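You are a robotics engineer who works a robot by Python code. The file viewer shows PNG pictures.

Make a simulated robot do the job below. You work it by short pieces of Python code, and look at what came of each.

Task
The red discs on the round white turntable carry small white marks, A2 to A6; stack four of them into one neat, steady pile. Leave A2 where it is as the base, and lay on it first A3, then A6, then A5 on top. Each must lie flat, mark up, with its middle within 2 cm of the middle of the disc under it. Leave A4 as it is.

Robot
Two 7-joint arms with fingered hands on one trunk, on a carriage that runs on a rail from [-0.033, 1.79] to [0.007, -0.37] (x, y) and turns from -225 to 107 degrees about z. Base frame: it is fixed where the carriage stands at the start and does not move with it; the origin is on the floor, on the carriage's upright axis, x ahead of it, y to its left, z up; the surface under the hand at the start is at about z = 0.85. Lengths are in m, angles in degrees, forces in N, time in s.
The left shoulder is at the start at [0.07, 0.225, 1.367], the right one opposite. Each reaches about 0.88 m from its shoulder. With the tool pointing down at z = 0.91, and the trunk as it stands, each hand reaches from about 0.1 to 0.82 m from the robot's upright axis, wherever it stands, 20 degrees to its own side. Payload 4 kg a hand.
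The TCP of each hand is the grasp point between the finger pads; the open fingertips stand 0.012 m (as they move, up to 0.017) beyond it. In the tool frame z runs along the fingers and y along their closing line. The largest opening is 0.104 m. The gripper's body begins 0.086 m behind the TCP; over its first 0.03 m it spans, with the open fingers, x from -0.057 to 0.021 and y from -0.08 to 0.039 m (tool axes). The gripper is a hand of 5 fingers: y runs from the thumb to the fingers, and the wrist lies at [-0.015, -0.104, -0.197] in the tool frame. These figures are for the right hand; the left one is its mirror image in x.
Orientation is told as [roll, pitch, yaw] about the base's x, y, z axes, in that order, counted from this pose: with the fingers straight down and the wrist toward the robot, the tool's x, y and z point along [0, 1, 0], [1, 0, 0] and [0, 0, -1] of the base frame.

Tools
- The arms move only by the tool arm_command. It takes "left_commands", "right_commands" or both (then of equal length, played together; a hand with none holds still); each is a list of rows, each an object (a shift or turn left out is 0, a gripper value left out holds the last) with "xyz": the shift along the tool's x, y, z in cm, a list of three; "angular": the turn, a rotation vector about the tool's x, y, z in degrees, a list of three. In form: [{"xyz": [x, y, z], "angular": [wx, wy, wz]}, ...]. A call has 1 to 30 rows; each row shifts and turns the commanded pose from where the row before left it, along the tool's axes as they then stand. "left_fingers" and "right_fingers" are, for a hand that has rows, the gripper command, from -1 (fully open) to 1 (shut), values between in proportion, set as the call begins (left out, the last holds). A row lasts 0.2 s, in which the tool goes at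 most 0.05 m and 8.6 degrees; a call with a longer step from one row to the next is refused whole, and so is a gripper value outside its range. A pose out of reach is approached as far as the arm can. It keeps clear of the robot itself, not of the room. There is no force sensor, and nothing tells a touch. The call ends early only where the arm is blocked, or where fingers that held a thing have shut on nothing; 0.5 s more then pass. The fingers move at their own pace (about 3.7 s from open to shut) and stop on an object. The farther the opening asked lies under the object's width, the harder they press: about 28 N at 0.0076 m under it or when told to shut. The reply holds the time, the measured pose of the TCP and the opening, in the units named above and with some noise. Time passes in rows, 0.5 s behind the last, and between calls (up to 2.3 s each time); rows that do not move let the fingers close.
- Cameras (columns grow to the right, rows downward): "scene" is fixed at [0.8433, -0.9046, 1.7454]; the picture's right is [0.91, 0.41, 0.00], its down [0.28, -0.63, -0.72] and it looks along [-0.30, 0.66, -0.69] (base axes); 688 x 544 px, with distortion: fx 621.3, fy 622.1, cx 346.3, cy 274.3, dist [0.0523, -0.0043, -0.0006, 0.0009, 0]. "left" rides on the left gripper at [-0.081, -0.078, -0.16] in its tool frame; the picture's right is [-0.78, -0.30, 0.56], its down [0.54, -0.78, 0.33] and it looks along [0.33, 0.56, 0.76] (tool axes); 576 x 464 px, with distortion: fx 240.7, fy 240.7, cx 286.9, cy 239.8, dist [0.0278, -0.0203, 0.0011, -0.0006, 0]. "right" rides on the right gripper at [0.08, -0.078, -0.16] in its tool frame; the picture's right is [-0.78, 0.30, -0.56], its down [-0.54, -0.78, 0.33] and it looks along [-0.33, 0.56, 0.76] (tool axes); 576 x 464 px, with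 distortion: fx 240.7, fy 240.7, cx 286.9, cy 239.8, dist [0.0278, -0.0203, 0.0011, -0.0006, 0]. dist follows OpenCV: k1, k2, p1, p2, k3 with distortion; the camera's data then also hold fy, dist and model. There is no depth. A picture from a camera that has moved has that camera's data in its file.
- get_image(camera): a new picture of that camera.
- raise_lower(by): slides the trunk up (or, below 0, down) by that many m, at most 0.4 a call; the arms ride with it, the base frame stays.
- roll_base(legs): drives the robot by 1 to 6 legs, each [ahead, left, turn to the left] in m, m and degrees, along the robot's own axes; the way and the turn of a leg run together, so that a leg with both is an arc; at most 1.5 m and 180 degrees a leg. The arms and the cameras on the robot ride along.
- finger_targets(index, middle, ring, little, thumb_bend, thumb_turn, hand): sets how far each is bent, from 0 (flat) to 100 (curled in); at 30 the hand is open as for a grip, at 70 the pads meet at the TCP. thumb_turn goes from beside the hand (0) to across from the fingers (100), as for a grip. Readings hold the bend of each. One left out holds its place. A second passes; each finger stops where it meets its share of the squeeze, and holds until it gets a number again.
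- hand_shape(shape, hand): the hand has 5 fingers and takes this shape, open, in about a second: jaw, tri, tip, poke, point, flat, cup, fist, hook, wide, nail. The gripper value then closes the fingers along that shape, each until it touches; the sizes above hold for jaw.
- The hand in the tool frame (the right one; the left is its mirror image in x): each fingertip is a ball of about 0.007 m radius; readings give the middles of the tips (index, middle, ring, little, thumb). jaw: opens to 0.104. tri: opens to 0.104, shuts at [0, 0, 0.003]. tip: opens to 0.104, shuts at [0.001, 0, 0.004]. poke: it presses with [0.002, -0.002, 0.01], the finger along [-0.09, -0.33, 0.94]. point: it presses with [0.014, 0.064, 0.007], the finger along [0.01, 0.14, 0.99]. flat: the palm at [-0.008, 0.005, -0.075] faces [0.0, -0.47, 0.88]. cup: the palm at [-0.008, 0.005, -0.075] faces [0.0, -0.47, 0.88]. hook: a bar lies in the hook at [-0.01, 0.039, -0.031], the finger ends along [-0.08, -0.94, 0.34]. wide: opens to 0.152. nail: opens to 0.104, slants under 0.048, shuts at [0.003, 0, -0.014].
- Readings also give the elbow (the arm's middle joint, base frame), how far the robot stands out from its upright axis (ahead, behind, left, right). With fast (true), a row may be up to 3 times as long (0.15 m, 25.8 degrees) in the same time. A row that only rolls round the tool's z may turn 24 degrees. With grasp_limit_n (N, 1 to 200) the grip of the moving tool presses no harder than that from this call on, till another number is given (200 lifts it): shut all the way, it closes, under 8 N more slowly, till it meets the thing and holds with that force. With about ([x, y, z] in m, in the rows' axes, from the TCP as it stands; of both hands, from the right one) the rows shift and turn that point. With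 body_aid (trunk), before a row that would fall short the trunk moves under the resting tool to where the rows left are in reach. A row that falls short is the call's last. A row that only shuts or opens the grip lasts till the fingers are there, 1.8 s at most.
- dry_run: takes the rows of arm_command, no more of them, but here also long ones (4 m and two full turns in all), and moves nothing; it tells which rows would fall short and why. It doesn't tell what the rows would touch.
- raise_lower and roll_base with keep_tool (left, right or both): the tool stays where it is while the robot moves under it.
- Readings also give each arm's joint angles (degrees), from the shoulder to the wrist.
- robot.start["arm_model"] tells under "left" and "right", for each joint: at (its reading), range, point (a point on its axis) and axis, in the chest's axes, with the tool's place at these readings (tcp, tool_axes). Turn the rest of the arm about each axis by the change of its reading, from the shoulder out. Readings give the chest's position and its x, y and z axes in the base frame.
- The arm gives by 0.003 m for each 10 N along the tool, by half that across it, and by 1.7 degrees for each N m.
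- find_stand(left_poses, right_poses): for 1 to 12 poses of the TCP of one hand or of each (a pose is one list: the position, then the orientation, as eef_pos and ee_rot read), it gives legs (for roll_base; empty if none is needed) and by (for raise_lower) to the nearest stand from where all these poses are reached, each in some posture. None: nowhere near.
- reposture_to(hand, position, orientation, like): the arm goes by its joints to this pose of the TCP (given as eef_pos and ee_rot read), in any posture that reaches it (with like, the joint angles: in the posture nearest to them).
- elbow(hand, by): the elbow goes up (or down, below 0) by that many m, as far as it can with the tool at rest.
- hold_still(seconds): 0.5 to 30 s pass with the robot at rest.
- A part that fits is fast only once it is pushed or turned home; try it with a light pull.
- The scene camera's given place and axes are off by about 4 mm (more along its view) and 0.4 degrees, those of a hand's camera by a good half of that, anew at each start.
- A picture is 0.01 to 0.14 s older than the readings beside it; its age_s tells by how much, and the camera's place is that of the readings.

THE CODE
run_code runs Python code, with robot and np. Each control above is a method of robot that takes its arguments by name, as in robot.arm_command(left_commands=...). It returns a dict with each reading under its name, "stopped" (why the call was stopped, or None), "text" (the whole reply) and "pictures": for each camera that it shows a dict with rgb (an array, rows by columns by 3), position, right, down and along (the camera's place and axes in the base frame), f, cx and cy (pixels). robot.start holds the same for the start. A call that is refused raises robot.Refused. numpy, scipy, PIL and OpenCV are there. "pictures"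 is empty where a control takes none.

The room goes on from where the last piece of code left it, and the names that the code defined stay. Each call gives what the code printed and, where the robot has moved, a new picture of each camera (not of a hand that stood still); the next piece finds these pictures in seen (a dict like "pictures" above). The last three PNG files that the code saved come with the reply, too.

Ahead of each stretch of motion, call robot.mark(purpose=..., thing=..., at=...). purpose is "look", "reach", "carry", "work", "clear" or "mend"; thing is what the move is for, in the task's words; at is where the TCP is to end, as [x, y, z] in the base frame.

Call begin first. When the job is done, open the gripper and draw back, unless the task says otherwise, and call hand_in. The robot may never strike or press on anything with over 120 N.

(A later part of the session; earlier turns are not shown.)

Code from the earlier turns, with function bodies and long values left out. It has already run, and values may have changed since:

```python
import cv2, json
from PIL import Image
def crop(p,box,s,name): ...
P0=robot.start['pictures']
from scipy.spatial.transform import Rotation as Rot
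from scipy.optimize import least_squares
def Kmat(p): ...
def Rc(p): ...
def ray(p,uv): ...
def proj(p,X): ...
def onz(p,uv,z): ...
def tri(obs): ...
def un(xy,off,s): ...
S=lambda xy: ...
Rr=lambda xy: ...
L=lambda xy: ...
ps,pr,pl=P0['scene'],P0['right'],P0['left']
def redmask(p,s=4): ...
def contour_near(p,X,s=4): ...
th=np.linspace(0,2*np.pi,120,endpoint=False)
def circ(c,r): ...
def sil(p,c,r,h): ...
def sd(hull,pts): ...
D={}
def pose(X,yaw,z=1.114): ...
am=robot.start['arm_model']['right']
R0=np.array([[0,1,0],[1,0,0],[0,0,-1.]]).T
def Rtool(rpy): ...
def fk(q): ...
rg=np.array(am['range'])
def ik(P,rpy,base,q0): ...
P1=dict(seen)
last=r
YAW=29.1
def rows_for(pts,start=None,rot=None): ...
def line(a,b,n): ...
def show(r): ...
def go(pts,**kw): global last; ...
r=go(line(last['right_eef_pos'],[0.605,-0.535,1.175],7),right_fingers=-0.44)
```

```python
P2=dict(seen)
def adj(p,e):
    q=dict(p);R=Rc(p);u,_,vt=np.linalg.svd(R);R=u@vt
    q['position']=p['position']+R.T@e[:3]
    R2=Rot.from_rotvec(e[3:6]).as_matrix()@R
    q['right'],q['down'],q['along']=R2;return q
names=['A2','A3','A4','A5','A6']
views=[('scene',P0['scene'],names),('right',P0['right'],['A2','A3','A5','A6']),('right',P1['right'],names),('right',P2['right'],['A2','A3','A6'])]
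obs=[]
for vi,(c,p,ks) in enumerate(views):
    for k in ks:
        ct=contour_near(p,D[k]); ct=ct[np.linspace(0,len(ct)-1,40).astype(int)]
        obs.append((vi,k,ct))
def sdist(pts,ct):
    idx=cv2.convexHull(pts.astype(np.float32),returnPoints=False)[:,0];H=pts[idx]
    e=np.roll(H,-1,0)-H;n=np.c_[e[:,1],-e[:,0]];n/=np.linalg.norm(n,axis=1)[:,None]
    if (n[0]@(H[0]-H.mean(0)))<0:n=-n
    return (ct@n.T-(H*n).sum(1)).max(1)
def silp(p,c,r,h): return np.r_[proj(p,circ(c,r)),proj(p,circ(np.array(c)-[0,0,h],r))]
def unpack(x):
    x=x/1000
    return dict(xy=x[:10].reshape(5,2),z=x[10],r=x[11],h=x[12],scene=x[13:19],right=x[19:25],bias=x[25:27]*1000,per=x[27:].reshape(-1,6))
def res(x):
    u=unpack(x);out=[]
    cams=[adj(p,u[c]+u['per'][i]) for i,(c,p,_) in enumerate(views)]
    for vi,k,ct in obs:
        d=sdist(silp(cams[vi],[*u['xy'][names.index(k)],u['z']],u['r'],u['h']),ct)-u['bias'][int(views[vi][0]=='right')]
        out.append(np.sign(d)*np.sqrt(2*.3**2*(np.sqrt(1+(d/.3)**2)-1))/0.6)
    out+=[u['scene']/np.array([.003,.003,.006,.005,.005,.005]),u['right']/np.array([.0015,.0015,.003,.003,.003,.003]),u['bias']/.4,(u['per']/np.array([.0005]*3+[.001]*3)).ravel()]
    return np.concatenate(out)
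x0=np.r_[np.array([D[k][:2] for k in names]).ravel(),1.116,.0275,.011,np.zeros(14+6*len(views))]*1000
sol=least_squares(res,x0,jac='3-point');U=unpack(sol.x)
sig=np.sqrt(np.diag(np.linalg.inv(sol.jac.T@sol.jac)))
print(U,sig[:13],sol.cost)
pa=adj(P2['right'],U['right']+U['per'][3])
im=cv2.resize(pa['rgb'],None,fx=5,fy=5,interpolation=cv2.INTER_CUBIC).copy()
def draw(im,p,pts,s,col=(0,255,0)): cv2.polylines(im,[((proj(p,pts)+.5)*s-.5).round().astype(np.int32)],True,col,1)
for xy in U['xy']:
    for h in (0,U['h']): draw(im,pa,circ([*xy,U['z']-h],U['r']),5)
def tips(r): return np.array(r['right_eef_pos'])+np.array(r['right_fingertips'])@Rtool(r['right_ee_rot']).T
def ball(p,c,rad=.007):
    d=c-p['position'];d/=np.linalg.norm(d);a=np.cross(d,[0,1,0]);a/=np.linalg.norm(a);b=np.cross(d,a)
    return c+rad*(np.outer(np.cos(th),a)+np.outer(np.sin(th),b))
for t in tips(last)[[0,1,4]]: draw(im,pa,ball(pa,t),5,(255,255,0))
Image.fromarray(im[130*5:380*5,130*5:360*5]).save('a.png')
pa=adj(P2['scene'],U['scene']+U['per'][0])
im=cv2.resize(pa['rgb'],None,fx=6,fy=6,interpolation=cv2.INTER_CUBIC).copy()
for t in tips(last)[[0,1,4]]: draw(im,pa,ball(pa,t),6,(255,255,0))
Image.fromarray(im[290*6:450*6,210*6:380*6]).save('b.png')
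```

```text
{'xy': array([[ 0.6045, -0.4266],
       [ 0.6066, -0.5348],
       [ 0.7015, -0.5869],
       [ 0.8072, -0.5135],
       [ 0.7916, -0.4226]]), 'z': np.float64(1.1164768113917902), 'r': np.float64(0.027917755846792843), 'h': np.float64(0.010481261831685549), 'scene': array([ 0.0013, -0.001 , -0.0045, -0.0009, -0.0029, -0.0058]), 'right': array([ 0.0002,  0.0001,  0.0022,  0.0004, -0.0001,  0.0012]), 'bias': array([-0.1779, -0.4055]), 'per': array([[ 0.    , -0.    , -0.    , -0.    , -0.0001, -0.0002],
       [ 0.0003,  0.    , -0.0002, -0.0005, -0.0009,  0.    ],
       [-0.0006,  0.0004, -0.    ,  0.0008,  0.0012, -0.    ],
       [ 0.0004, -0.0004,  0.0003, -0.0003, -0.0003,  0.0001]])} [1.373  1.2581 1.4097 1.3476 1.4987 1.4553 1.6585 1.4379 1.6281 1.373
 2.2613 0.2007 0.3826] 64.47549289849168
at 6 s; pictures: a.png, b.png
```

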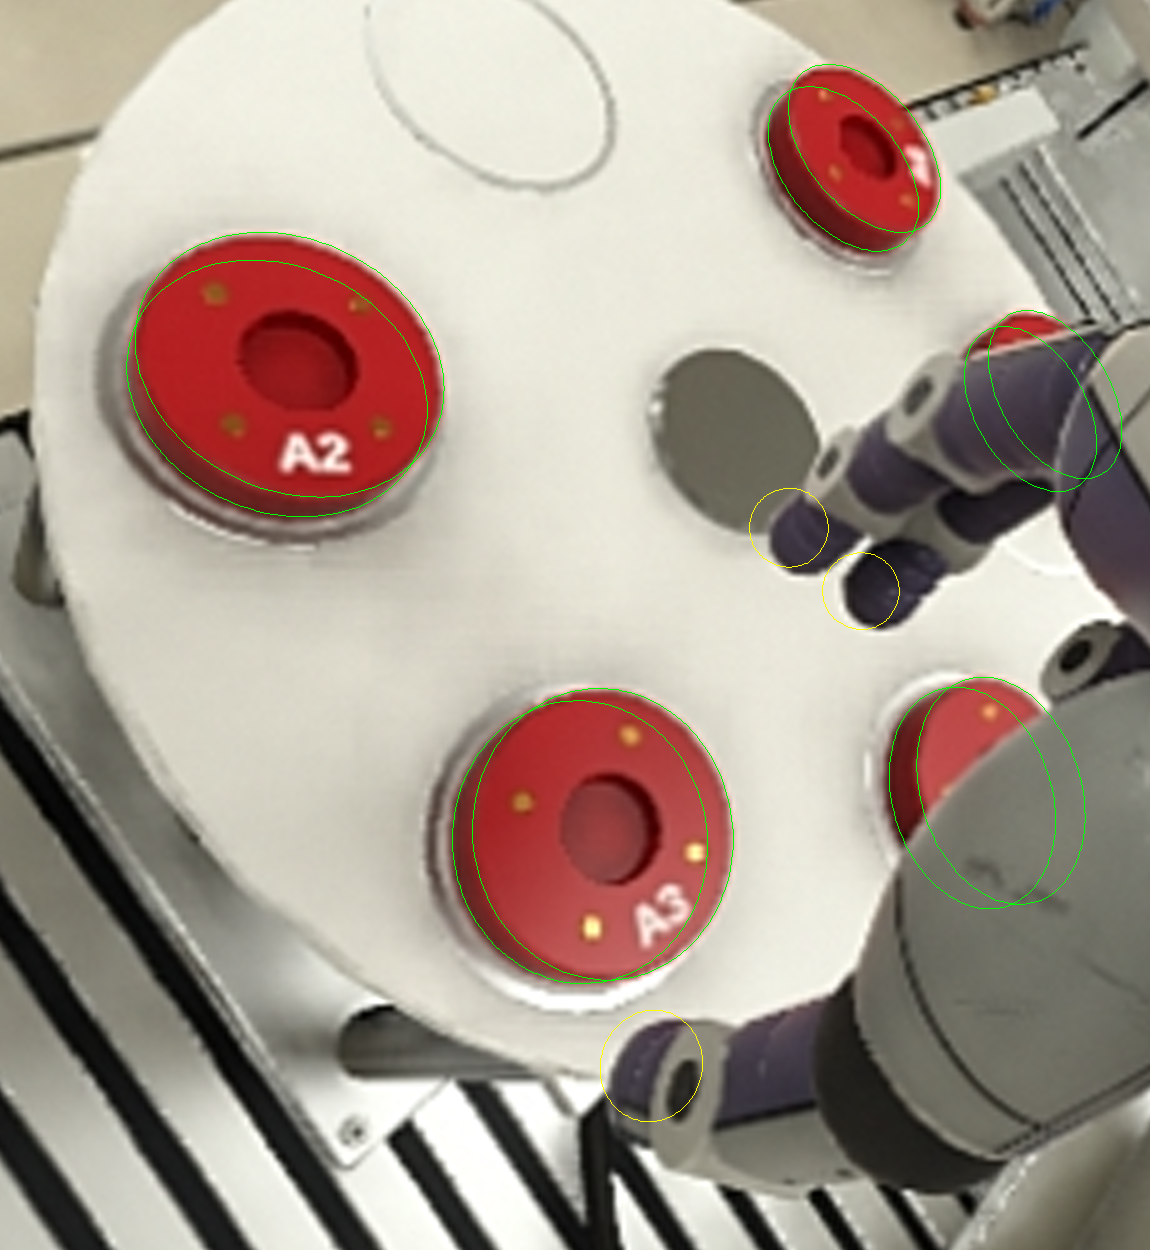

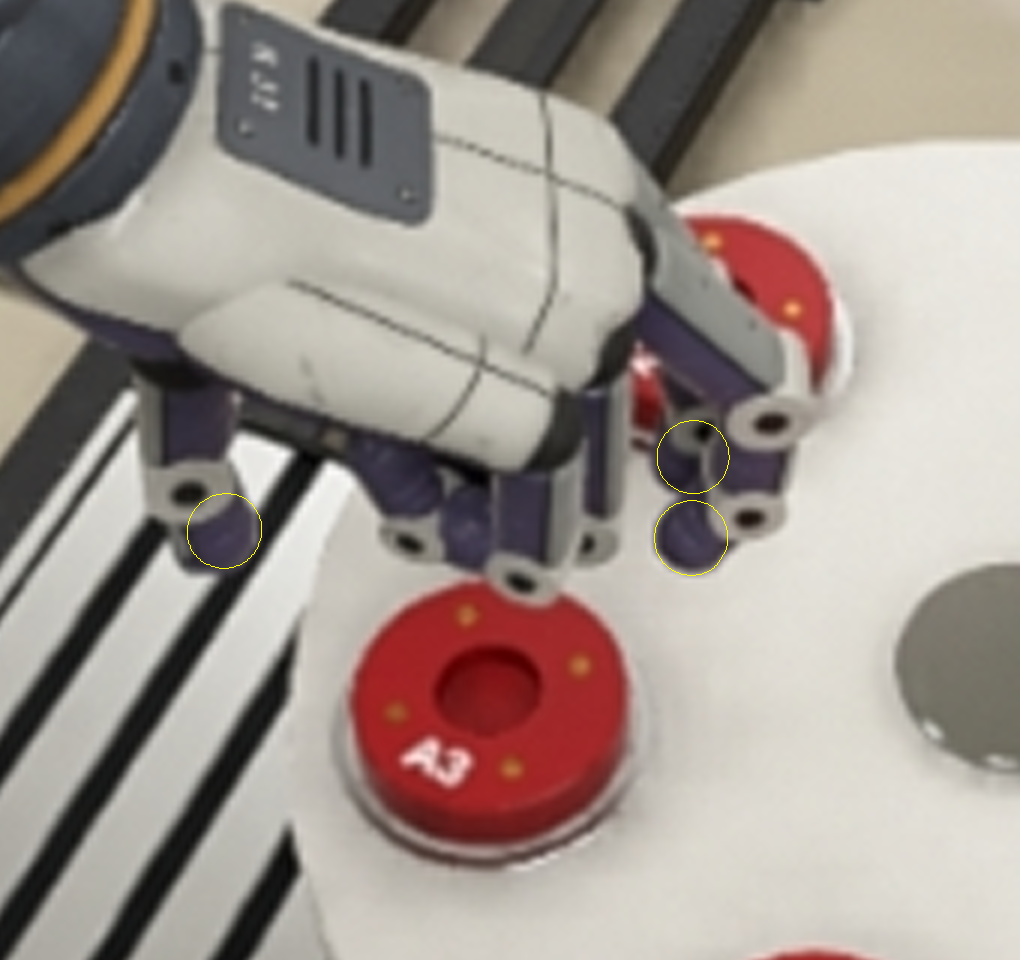

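```python
def dot(p,uv,rad=2.5):
    s=6;x0,y0=int(uv[0])-7,int(uv[1])-7
    im=cv2.resize(p['rgb'][y0:y0+15,x0:x0+15].astype(np.float32),None,fx=s,fy=s,interpolation=cv2.INTER_CUBIC)
    g=im[...,1];yy,xx=np.mgrid[:15*s,:15*s];X=(xx+.5)/s-.5+x0;Y=(yy+.5)/s-.5+y0;c=np.array(uv,float)
    for _ in range(5):
        m=np.hypot(X-c[0],Y-c[1])<rad;b=np.percentile(g[m],30);w=np.clip(g-b-.35*(g[m].max()-b),0,None)*m
        c=np.array([(w*X).sum(),(w*Y).sum()])/w.sum()
    return c
sd_={'A2':[(354,161),(408,206),(347,249),(293,203)],'A3':[(191,411),(266,444),(221,512),(144,474)],'A4':[(382,673),(478,685),(465,774),(367,763)],'A5':[(879,586),(937,660),(859,702),(802,627)],'A6':[(909,335),(966,395),(899,434),(842,372)]}
cams=[adj(p,U[c]+U['per'][i]) for i,(c,p,_) in enumerate(views)]
dobs=[];ang=[]
for j,k in enumerate(names):
    X=onz(cams[0],np.array([dot(ps,S(v)) for v in sd_[k]]),U['z']);d=X-X.mean(0);ang.append(np.arctan2(d[0,1],d[0,0]));print(k,np.linalg.norm(d,axis=1),np.degrees(np.arctan2(d[:,1],d[:,0])).round())
    for vi,(c,p,ks) in enumerate(views):
        if k in ks:
            for i in range(4):
                uv=proj(cams[vi],X[i]);o=dot(p,uv,2.5 if vi in(0,3) else 1.8)
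                if np.linalg.norm(o-uv)<1.0: dobs.append((vi,j,i,o))
print(len(dobs))
def ringpts(p,c,r):
    g=cv2.cvtColor(p['rgb'],cv2.COLOR_RGB2GRAY).astype(np.float32);out=[]
    for t in th[::3]:
        rr=np.linspace(r-.005,r+.005,41);uv=proj(p,np.array(c)+np.c_[rr*np.cos(t),rr*np.sin(t),0*rr]).astype(np.float32)
        v=cv2.remap(g,uv[None,:,0],uv[None,:,1],cv2.INTER_CUBIC)[0]
        i=v.argmin()
        if 3<i<37 and np.median(v)-v[i]>10: out.append(uv[i])
    return np.array(out,float)
hubc=(U['xy'][0]+U['xy'][2]+U['xy'][4])/3;rc=2*hubc-U['xy'][2];print(hubc,rc)
robs=[(vi,ringpts(cams[vi],[*rc,1.104],.032)) for vi in range(4)];print([len(a) for _,a in robs])
Tl=np.array([[.009,.0445,.0035],[-.009,.0442,.004],[0,-.0447,.0027]]);TT=np.array(last['right_eef_pos'])+Tl@Rtool(last['right_ee_rot']).T
tobs=[(3,0,un((806,537),(130,130),5)),(3,1,un((881,592),(130,130),5)),(3,2,un((658,1072),(130,130),5)),(0,1,un((691,535),(210,290),6)),(0,2,un((220,535),(210,290),6))]
N=len(sol.x)
def res2(x,wt):
    u=unpack(x[:N]);e=x[N:];cams=[adj(p,u[c]+u['per'][i]) for i,(c,p,_) in enumerate(views)]
    out=[res(x[:N])];zd=u['z']+e[6]/1000
    for vi,j,i,o in dobs:
        a=e[j]-i*np.pi/2;X=[u['xy'][j,0]+e[5]/1000*np.cos(a),u['xy'][j,1]+e[5]/1000*np.sin(a),zd]
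        out.append((proj(cams[vi],X)-o)/.25)
    for vi,pts in robs:
        out.append((np.linalg.norm(onz(cams[vi],pts,e[9]/1000)[:,:2]*1000-e[7:9],axis=1)-e[10])/.8)
    for vi,i,o in tobs: out.append(wt*(proj(cams[vi],TT[i])-o)/1.5)
    return np.concatenate(out)
for wt in (0,1):
    s2=least_squares(res2,np.r_[sol.x,ang,19,0,rc*1000,1104,32],args=(wt,));U2=unpack(s2.x[:N])
    print(wt,{k:U2[k] for k in U2 if k!='per'},s2.x[N+5:],np.sqrt(np.diag(np.linalg.inv(s2.jac.T@s2.jac)))[[2,3,10]])
```

```text
A2 [0.019  0.0191 0.019  0.0191] [ 111.   22.  -68. -158.]
A3 [0.0188 0.0191 0.0192 0.0189] [ 131.   41.  -49. -141.]
A4 [0.019  0.0188 0.0184 0.0192] [ 150.   60.  -28. -118.]
A5 [0.0192 0.0192 0.0188 0.0188] [  98.    7.  -83. -172.]
A6 [0.0195 0.0189 0.0195 0.0191] [ 101.   10.  -78. -170.]
60
[ 0.6992 -0.4787] [ 0.6969 -0.3706]
[24, 40, 40, 36]
0 {'xy': array([[ 0.6043, -0.4265],
       [ 0.6068, -0.5346],
       [ 0.7016, -0.5867],
       [ 0.8068, -0.5134],
       [ 0.7911, -0.4224]]), 'z': np.float64(1.1170876109150076), 'r': np.float64(0.027835125664636987), 'h': np.float64(0.010412786020707563), 'scene': array([ 0.0004, -0.0007, -0.0026, -0.0011, -0.0039, -0.0036]), 'right': array([ 0.0002, -0.0002,  0.0024,  0.0001, -0.0001,  0.0014]), 'bias': array([-0.1836, -0.3784])} [  18.9386   -0.3089  696.6718 -370.7481 1103.2011   31.0421] [1.3396 1.2895 2.1286]
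1 {'xy': array([[ 0.6039, -0.4253],
       [ 0.6063, -0.5333],
       [ 0.701 , -0.5854],
       [ 0.8062, -0.5122],
       [ 0.7904, -0.4212]]), 'z': np.float64(1.1154633030942356), 'r': np.float64(0.02781973418712063), 'h': np.float64(0.010397190913487394), 'scene': array([ 0.0003, -0.0004,  0.0002, -0.0011, -0.004 , -0.0035]), 'right': array([-0.0014, -0.0003,  0.0035,  0.    ,  0.0005,  0.0014]), 'bias': array([-0.1886, -0.3824])} [  18.9225   -0.3035  696.1072 -369.6298 1101.6045   31.0152] [0.6922 0.5816 1.0976]
at 6 s; pictures: none, as the robot has not moved
```

```python
C={k:U2['xy'][i]+[0.0001,-0.0003] for i,k in enumerate(names)}
ER,ES=U2['right'],U2['scene']+U2['per'][0]
ZG=1.1148
r=go(line(last['right_eef_pos'],[*C['A3'],ZG],5))
def look(X,extra=()):
    out={}
    for cam,E,s,w,fn in (('right',ER,5,100,'a.png'),('scene',ES,7,70,'b.png')):
        rr=robot.get_image(camera=cam);p=adj(rr['pictures'][cam],E);out[cam]=p
        im=cv2.resize(p['rgb'],None,fx=s,fy=s,interpolation=cv2.INTER_CUBIC).copy()
        for c in extra: draw(im,p,circ(c,.0276),s)
        u,v=proj(p,X).astype(int);Image.fromarray(im[max(0,v-w)*s:(v+w)*s,max(0,u-w)*s:(u+w)*s]).save(fn)
        print(rr.get('right_eef_pos'),rr['pictures'][cam]['position'],rr.get('time'))
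    return out
V=look([*C['A3'],1.115],[[*C['A3'],1.1155]])
```

```text
stopped None
time 7.0
right_eef_pos [0.6063, -0.5335, 1.1147]
right_ee_rot [0.0, 0.0, 29.1]
right_opening 0.0735
right_bend [41.0, 41.0, 95.0, 96.0, 42.0, 99.0]
right_fingertips [[0.0094, 0.0454, 0.0033], [-0.009, 0.0438, 0.0044], [-0.025, -0.0073, -0.0556], [-0.0361, -0.0081, -0.0619], [-0.0002, -0.0447, 0.0027]]
right_joint angles [46.9, 105.2, -65.3, 119.5, 73.4, -35.2, 27.6]
right_elbow [0.2969, -0.796, 1.4243]
chest position [0.0058, -0.3221, 1.3669]
None [ 0.4998 -0.5014  1.2744] None
None [ 0.8433 -0.9046  1.7454] None
at 7 s; pictures: scene, right, a.png, b.png
```

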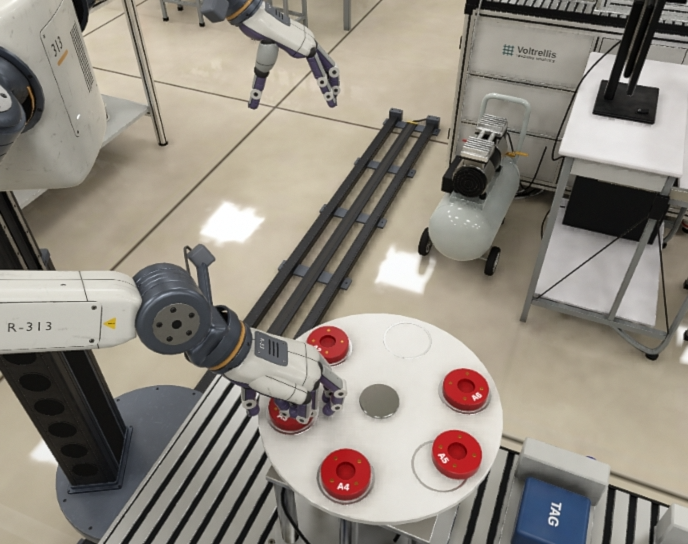

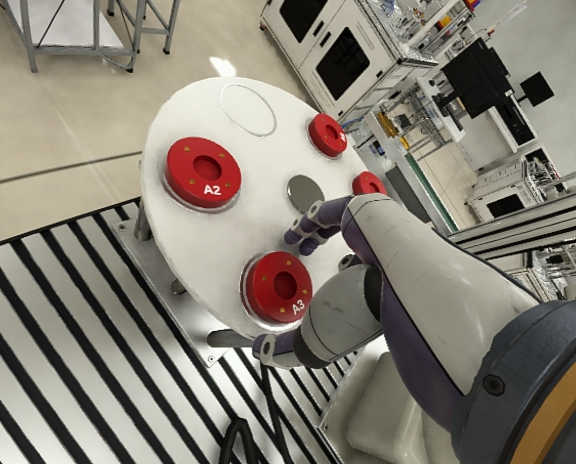

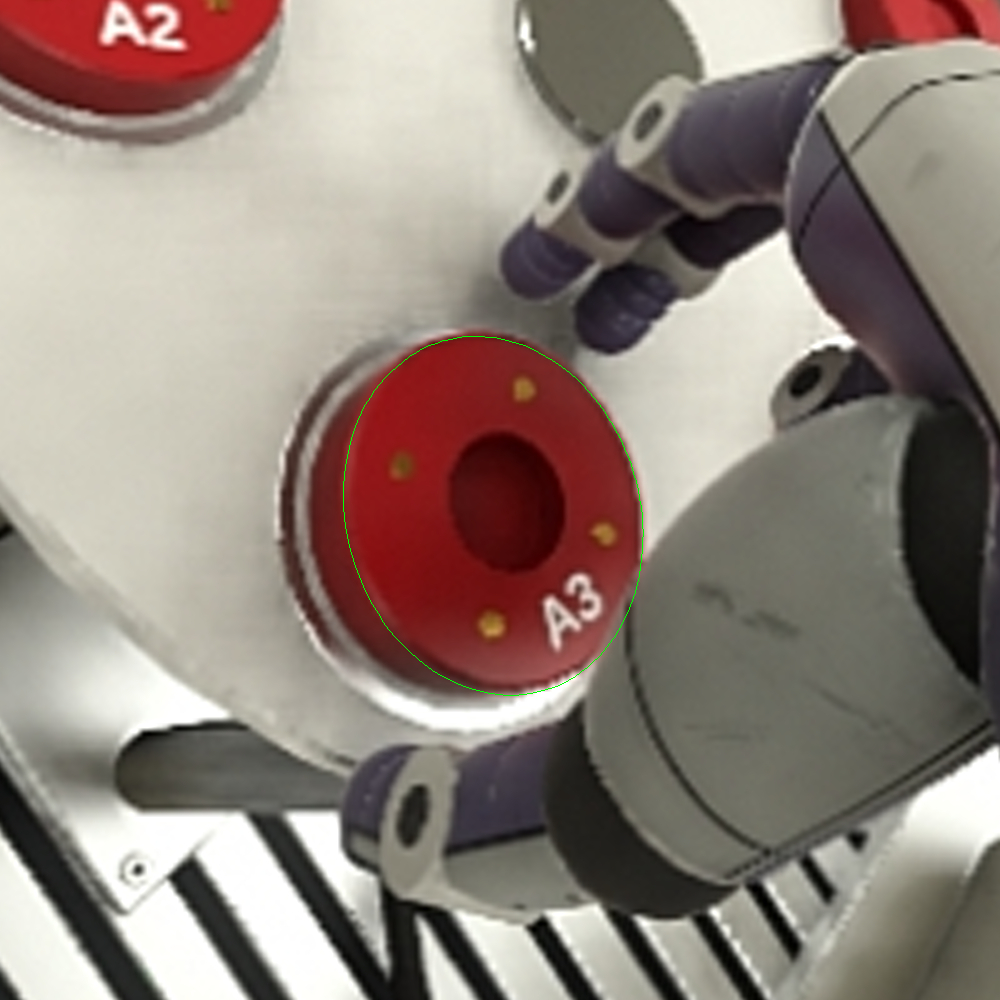

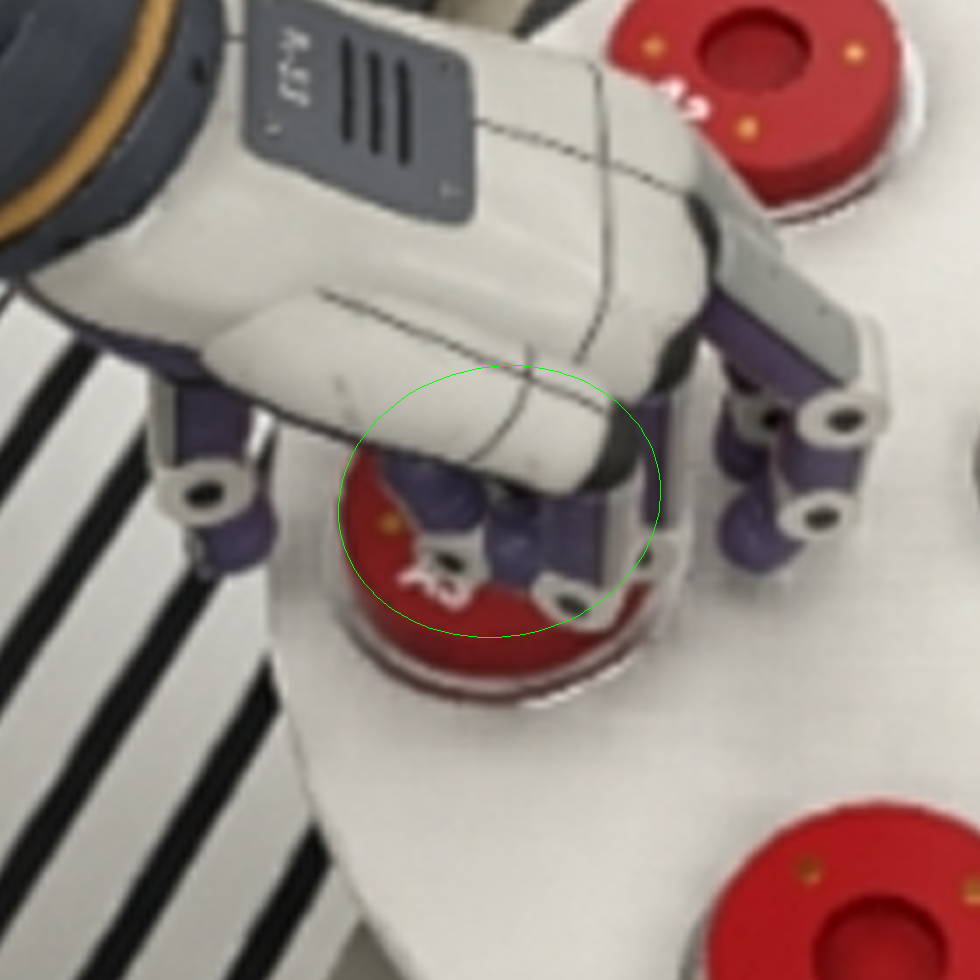

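```python
last=robot.arm_command(right_commands=[{'xyz':[0,0,0]}],right_fingers=1,grasp_limit_n=10);show(last)
V=look([*C['A3'],1.115],[[*C['A3'],1.1155]])
```

```text
stopped None
time 9.0
right_eef_pos [0.6064, -0.5335, 1.1146]
right_ee_rot [0.0, 0.0, 29.1]
right_opening 0.0488
right_bend [52.0, 52.0, 98.0, 99.0, 50.0, 100.0]
right_fingertips [[0.009, 0.0298, 0.0037], [-0.0093, 0.0304, 0.0044], [-0.025, -0.0073, -0.0596], [-0.0363, -0.0078, -0.0658], [0.0006, -0.034, 0.0029]]
right_joint angles [46.9, 105.2, -65.3, 119.5, 73.4, -35.2, 27.6]
right_elbow [0.2969, -0.796, 1.4243]
chest position [0.0058, -0.3221, 1.3669]
None [ 0.4999 -0.5013  1.2743] None
None [ 0.8433 -0.9046  1.7454] None
at 9 s; pictures: scene, right, a.png, b.png
```

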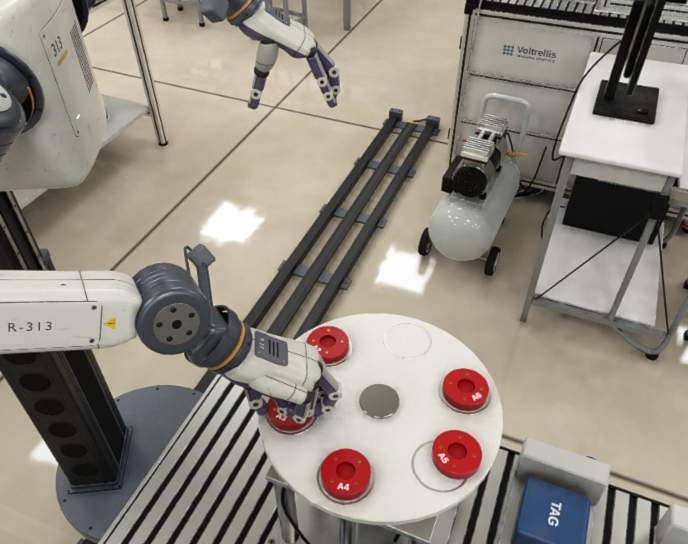

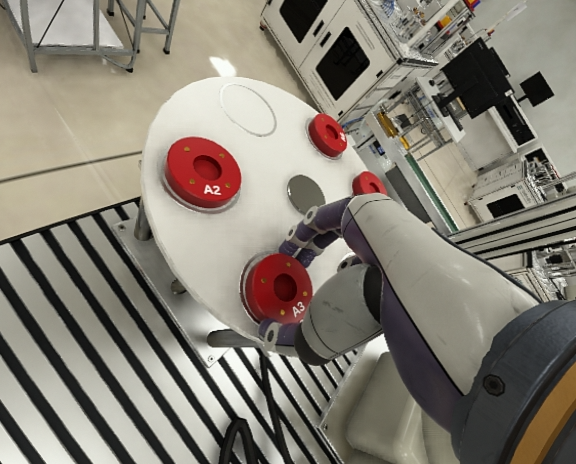

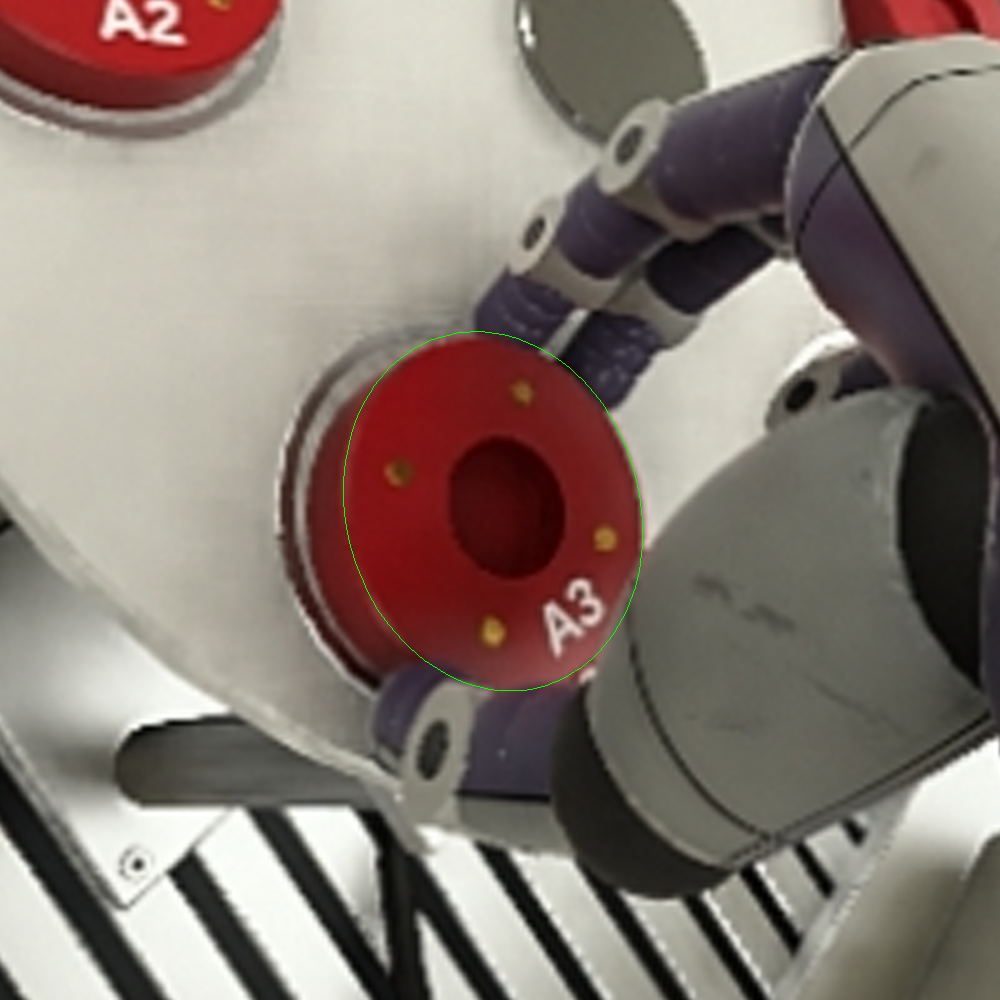

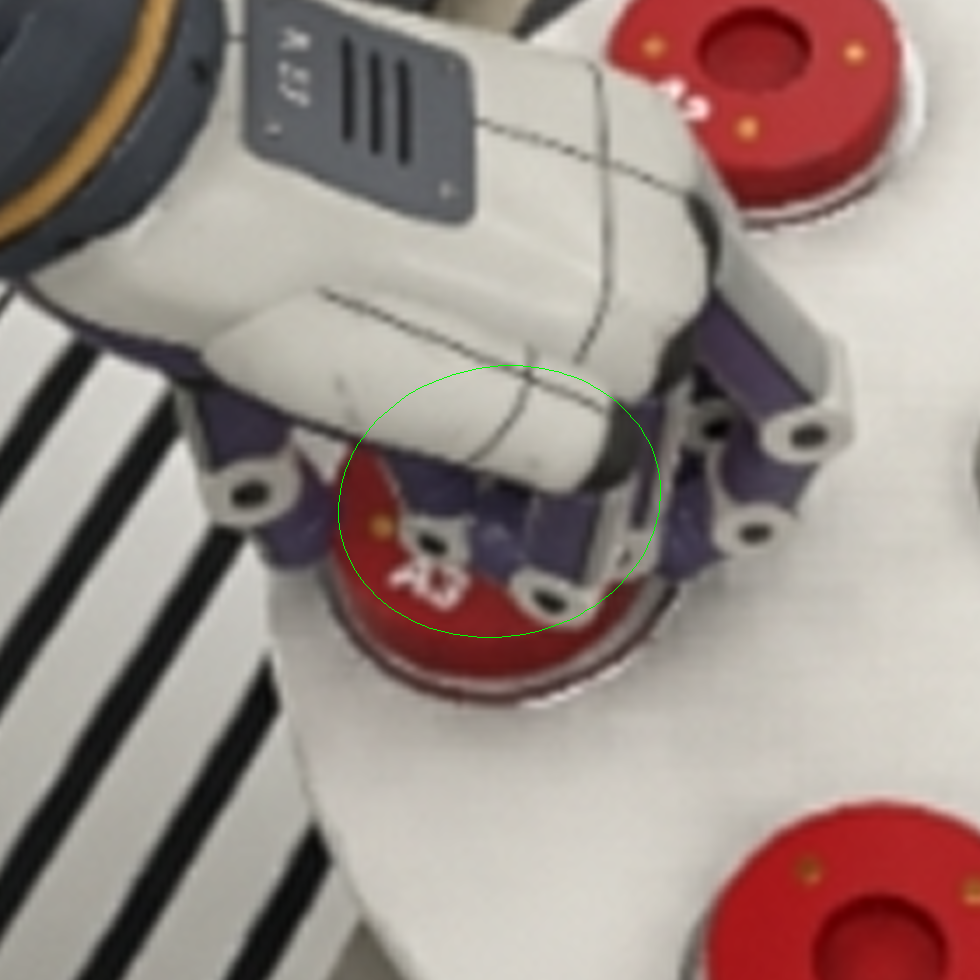

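```python
Vg=V;zg=last['right_eef_pos'][2]
def arc(a,b,h1,h2,n):
    a=np.array(a,float);b=np.array(b,float);c1=a+[0,0,h1];c2=b+[0,0,h2]
    t=np.linspace(0,1,400)[:,None];B=(1-t)**3*a+3*(1-t)**2*t*c1+3*(1-t)*t**2*c2+t**3*b
    Ls=np.r_[0,np.cumsum(np.linalg.norm(np.diff(B,axis=0),axis=1))]
    s=np.arange(1,n+1)/n;s=0.3*s+0.7*(3*s**2-2*s**3)
    return [np.array([np.interp(v*Ls[-1],Ls,B[:,i]) for i in range(3)]) for v in s]
T=C['A2']+[.0013,.0007]
robot.mark(purpose="carry",thing="red disc A3 onto A2",at=[float(T[0]),float(T[1]),zg+.013])
r=go(arc(last['right_eef_pos'],[*T,zg+.030],.055,.03,9))
V=look([*C['A2'],1.13],[[*C['A2'],1.1155],[*C['A2'],1.1455]])
```

```text
stopped None
time 11.2
right_eef_pos [0.6064, -0.4268, 1.146]
right_ee_rot [0.0, 0.0, 29.1]
right_opening 0.0488
right_bend [52.0, 52.0, 100.0, 100.0, 50.0, 100.0]
right_fingertips [[0.009, 0.0298, 0.0037], [-0.0093, 0.0304, 0.0044], [-0.0254, -0.0056, -0.066], [-0.0376, -0.006, -0.0697], [0.0006, -0.034, 0.0029]]
right_joint angles [48.8, 88.8, -53.0, 123.9, 62.9, -57.6, 42.5]
right_elbow [0.3633, -0.7706, 1.3593]
chest position [0.006, -0.3221, 1.3669]
None [ 0.4981 -0.3947  1.3058] None
None [ 0.8433 -0.9046  1.7454] None
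at 11 s; pictures: scene, right, a.png, b.png
```

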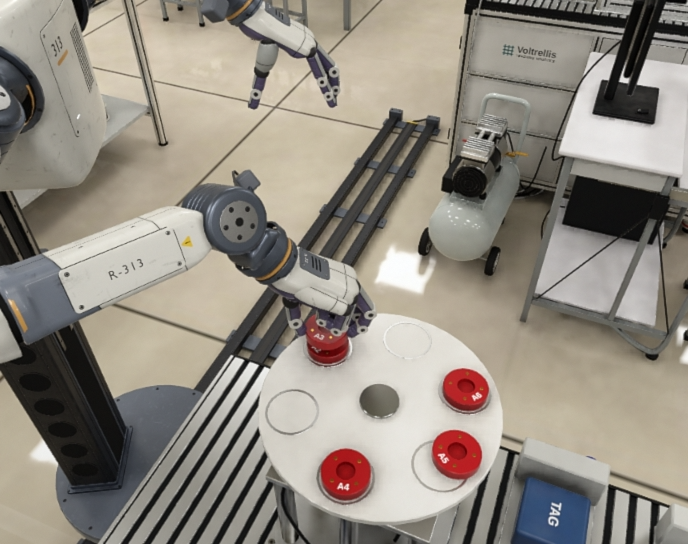

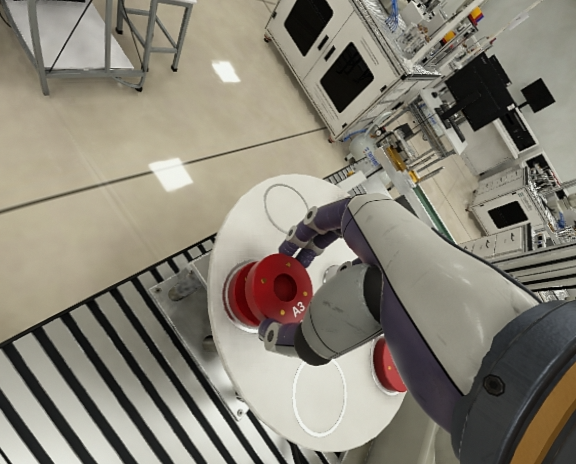

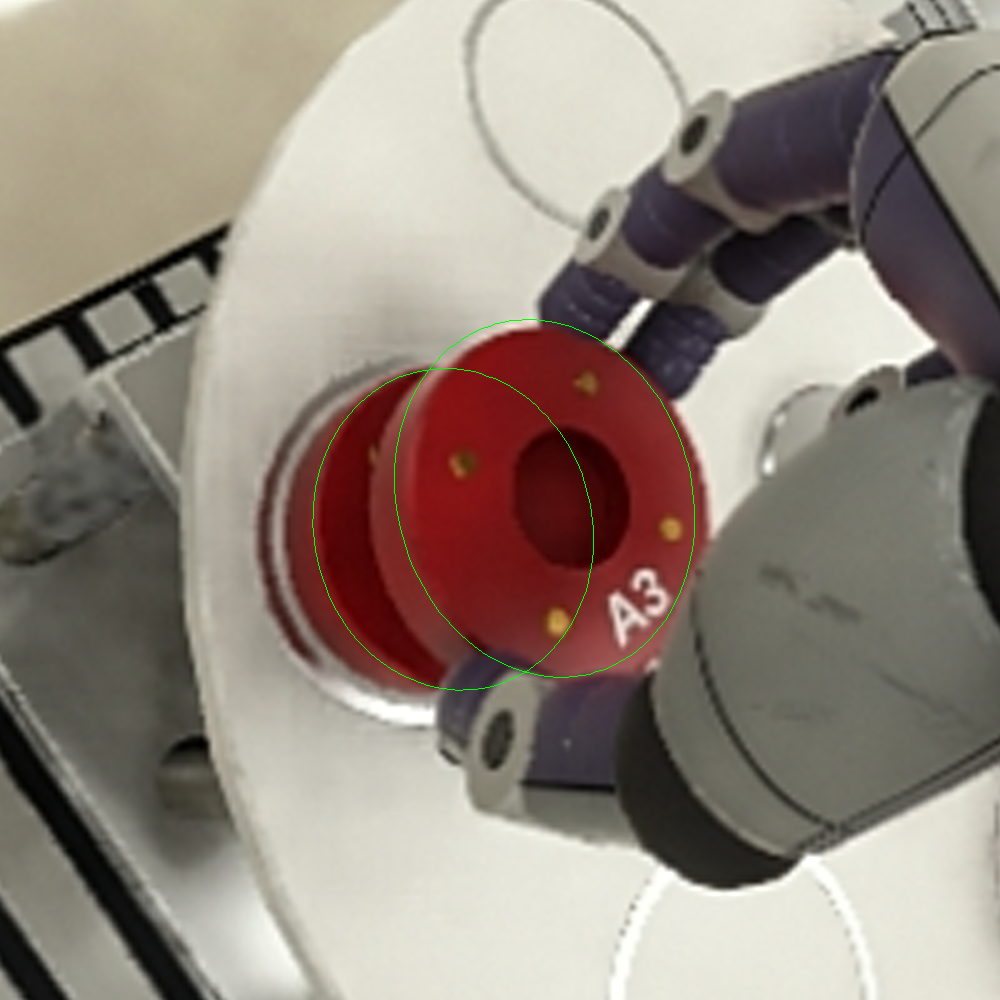

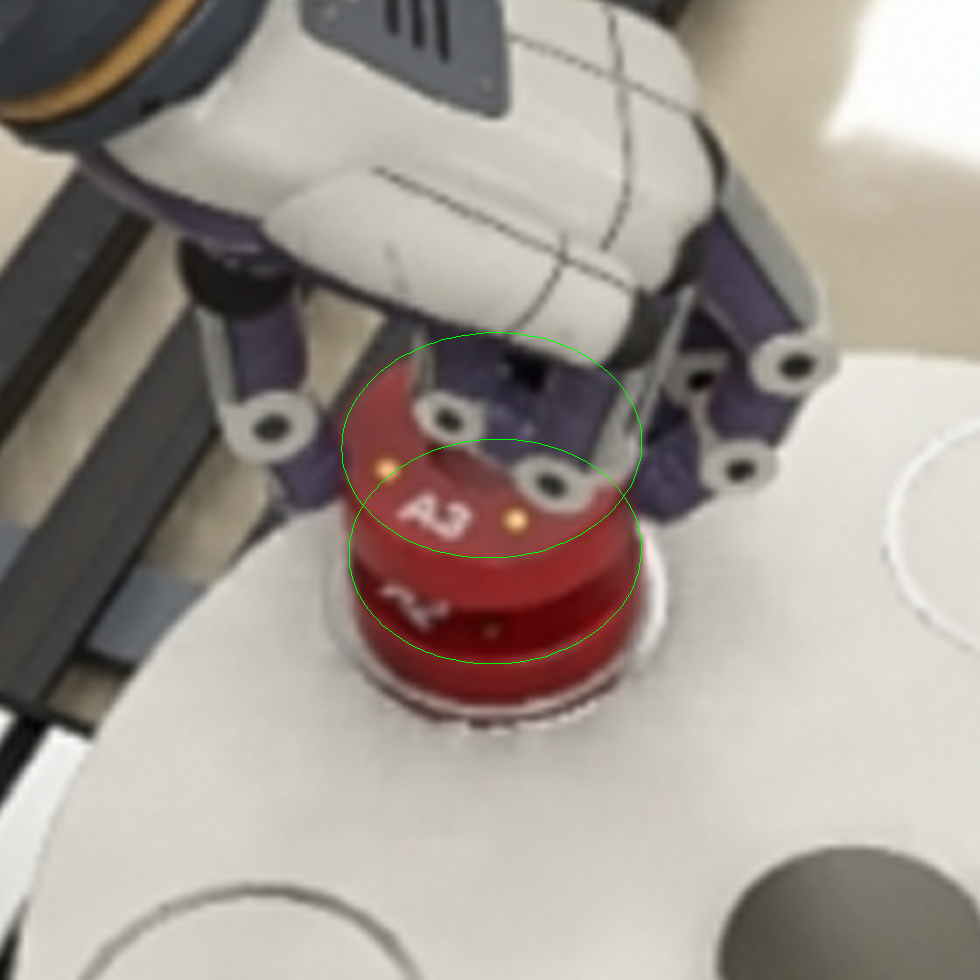

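```python
r=go(line(last['right_eef_pos'],[*T,zg+.0134],4))
V=look([*C['A2'],1.13],[[*C['A2'],1.1155],[*C['A2'],1.1293]])
```

```text
stopped None
time 12.5
right_eef_pos [0.6043, -0.4242, 1.1281]
right_ee_rot [0.0, -0.1, 29.1]
right_opening 0.0488
right_bend [52.0, 52.0, 100.0, 100.0, 50.0, 100.0]
right_fingertips [[0.009, 0.0298, 0.0037], [-0.0093, 0.0304, 0.0044], [-0.0254, -0.0056, -0.066], [-0.0376, -0.006, -0.0697], [0.0006, -0.034, 0.0029]]
right_joint angles [46.9, 88.2, -54.3, 123.9, 59.7, -55.7, 44.5]
right_elbow [0.3653, -0.7673, 1.3565]
chest position [0.0057, -0.3221, 1.3669]
None [ 0.4969 -0.3926  1.2876] None
None [ 0.8433 -0.9046  1.7454] None
at 13 s; pictures: scene, right, a.png, b.png
```

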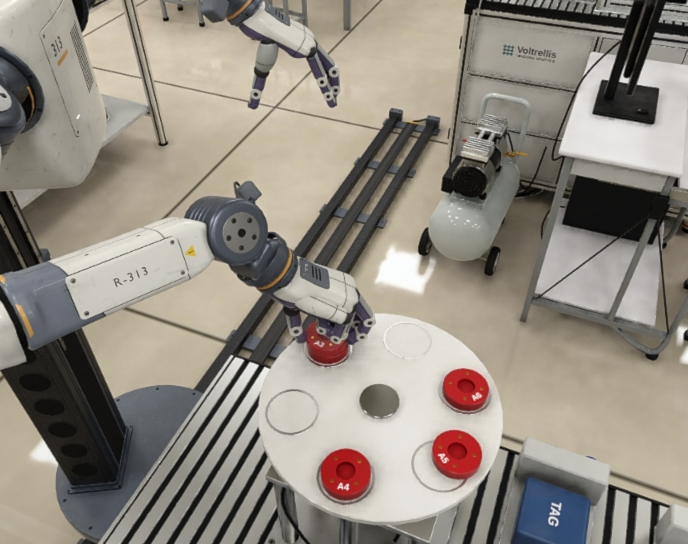

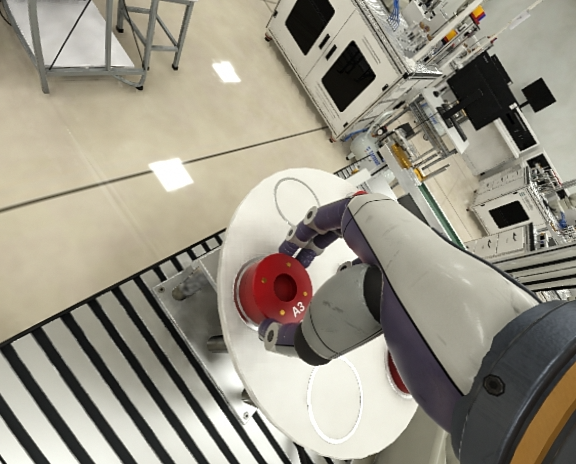

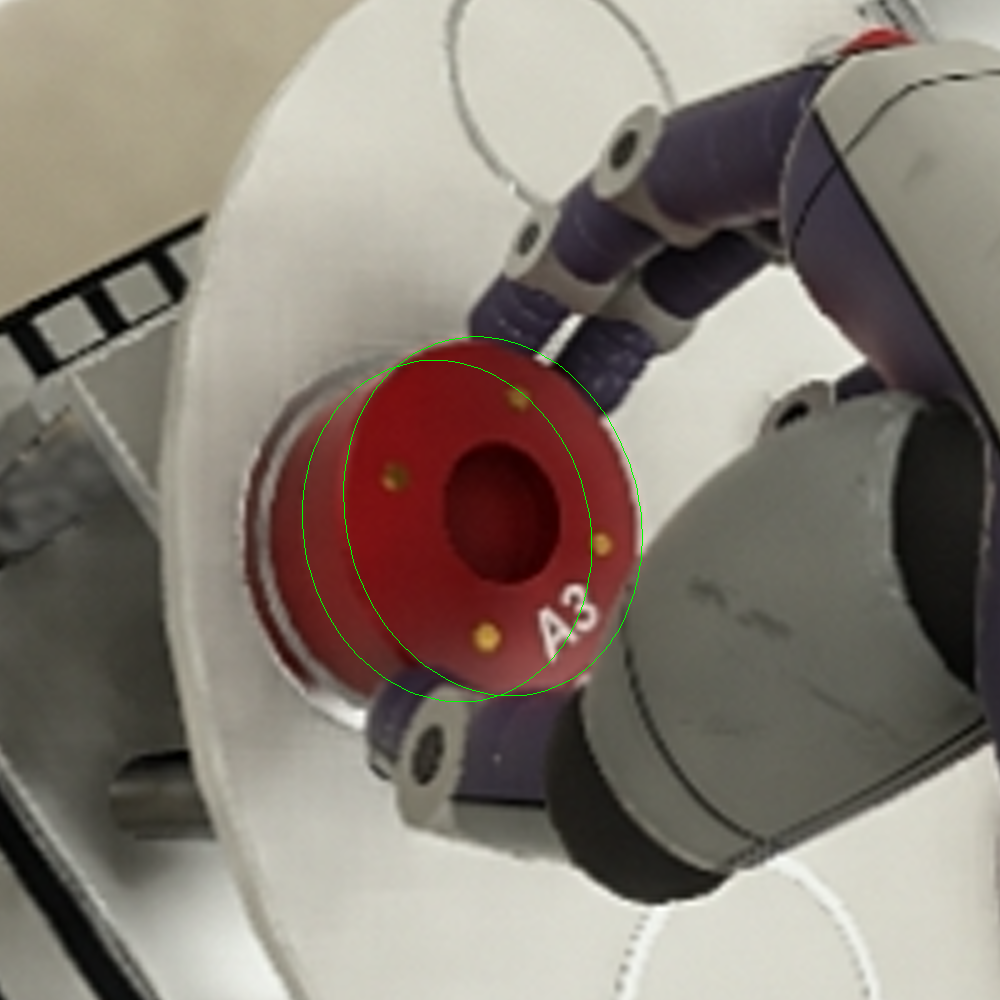

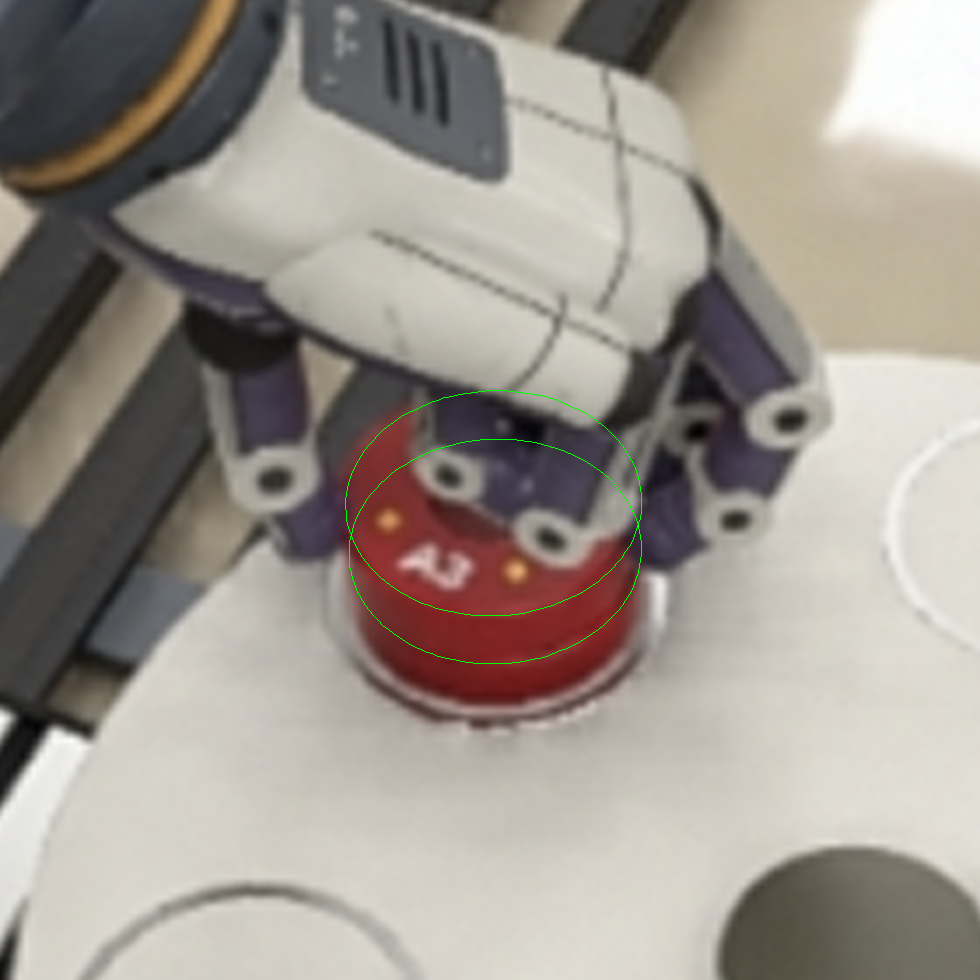

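```python
Vp=V
p0=np.array(last['right_eef_pos'])
robot.mark(purpose="clear",thing="red disc A3",at=[float(v) for v in p0])
last=robot.arm_command(right_commands=[{'xyz':[0,0,0]}],right_fingers=-0.44);show(last)
assert last['right_opening']>0.066
robot.mark(purpose="reach",thing="red disc A6",at=[float(C['A6'][0]),float(C['A6'][1]),1.115])
path=arc(last['right_eef_pos'],[*(C['A6']+[.0008,.0004]),1.115],.085,.11,14)
print(np.array(path))
dr=robot.dry_run(right_commands=rows_for(path));print(dr['text'])
```

```text
stopped None
time 14.1
right_eef_pos [0.6034, -0.4245, 1.1262]
right_ee_rot [0.0, 0.0, 29.1]
right_opening 0.0751
right_bend [41.0, 41.0, 96.0, 96.0, 41.0, 99.0]
right_fingertips [[0.0101, 0.0453, 0.0038], [-0.0087, 0.0448, 0.0047], [-0.0249, -0.0069, -0.0567], [-0.0372, -0.0076, -0.0619], [-0.0002, -0.0457, 0.0027]]
right_joint angles [46.9, 88.2, -54.4, 123.9, 59.7, -55.7, 44.5]
right_elbow [0.3653, -0.7673, 1.3565]
chest position [0.0058, -0.3221, 1.3669]
[[ 0.604  -0.4245  1.1346]
 [ 0.6077 -0.4244  1.1473]
 [ 0.6169 -0.4243  1.162 ]
 [ 0.6324 -0.424   1.1755]
 [ 0.653  -0.4236  1.1858]
 [ 0.6768 -0.4232  1.192 ]
 [ 0.7023 -0.4227  1.1937]
 [ 0.7275 -0.4223  1.1904]
 [ 0.7507 -0.4219  1.182 ]
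 [ 0.7695 -0.4215  1.1688]
 [ 0.7822 -0.4213  1.1526]
 [ 0.7886 -0.4212  1.1365]
 [ 0.7909 -0.4211  1.1234]
 [ 0.7913 -0.4211  1.115 ]]
every row is in reach
right fingertips at the last pose, as now bent (base frame): [[0.828, -0.392, 1.112], [0.836, -0.407, 1.112], [0.799, -0.447, 1.173], [0.804, -0.458, 1.178], [0.753, -0.444, 1.113]]
at 14 s; pictures: scene, right
```

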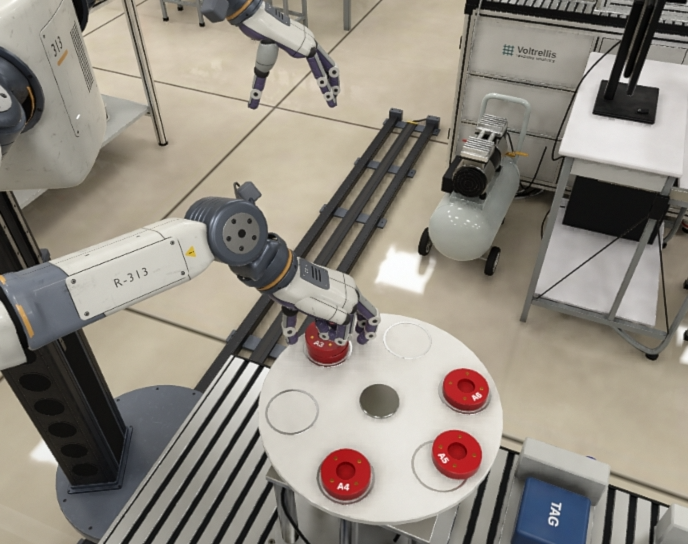

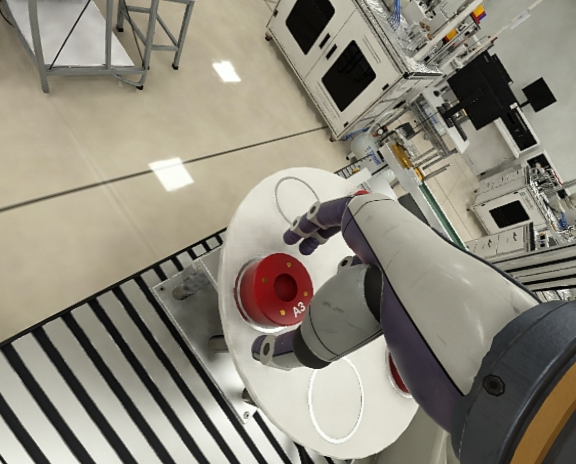

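```python
Rb=Rot.from_euler('z',29.05,degrees=True).as_matrix();cb=np.array([.0059,-.3221,1.3669])
data=[([46.9,105.2,-65.3,119.5,73.4,-35.2,27.6],[.6063,-.5335,1.1147],[.4998,-.5014,1.2744]),
([48.8,88.8,-53.0,123.9,62.9,-57.6,42.5],[.6064,-.4268,1.146],[.4981,-.3947,1.3058]),
([46.9,88.2,-54.3,123.9,59.7,-55.7,44.5],[.6043,-.4242,1.1281],[.4969,-.3926,1.2876]),
(last['right_joint angles'],last['right_eef_pos'],seen['right']['position']),
([50.9,108.3,-58.6,120.7,83.8,-43.6,21.6],[.6038,-.5339,1.1751],P2['right']['position']),
([57.2,105.7,-28.9,112.5,100.8,-77.1,14.7],[.5894,-.5464,1.3601],P1['right']['position'])]
dk=[];dc=[]
for q,e,c in data:
    f=Rb@fk(q)[0]+cb;print(f,np.array(e)-f,np.array(c)-f);dk.append(np.array(e)-f);dc.append(np.array(c)-e)
dk=np.mean(dk,0);dc=np.mean(dc,0)
def here(): return Rb@fk(last['right_joint angles'])[0]+cb+dk
print(here())
V=look([*C['A2'],1.13],[[*C['A2'],1.1293]])
```

```text
[ 0.6058 -0.5335  1.115 ] [ 0.0005 -0.     -0.0003] [-0.106   0.0321  0.1594]
[ 0.6057 -0.4272  1.1456] [0.0007 0.0004 0.0004] [-0.1076  0.0325  0.1602]
[ 0.6042 -0.4251  1.1278] [0.0001 0.0009 0.0003] [-0.1073  0.0325  0.1598]
[ 0.6038 -0.4253  1.1271] [-0.0004  0.0008 -0.0009] [-0.1067  0.0327  0.1598]
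[ 0.6035 -0.5342  1.1754] [ 0.0003  0.0003 -0.0003] [-0.1072  0.032   0.1595]
[ 0.5892 -0.5466  1.3609] [ 0.0002  0.0002 -0.0008] [-0.1063  0.0312  0.1592]
[ 0.604  -0.4249  1.1269]
None [ 0.4971 -0.3926  1.2869] None
None [ 0.8433 -0.9046  1.7454] None
at 14 s; pictures: a.png, b.png
```

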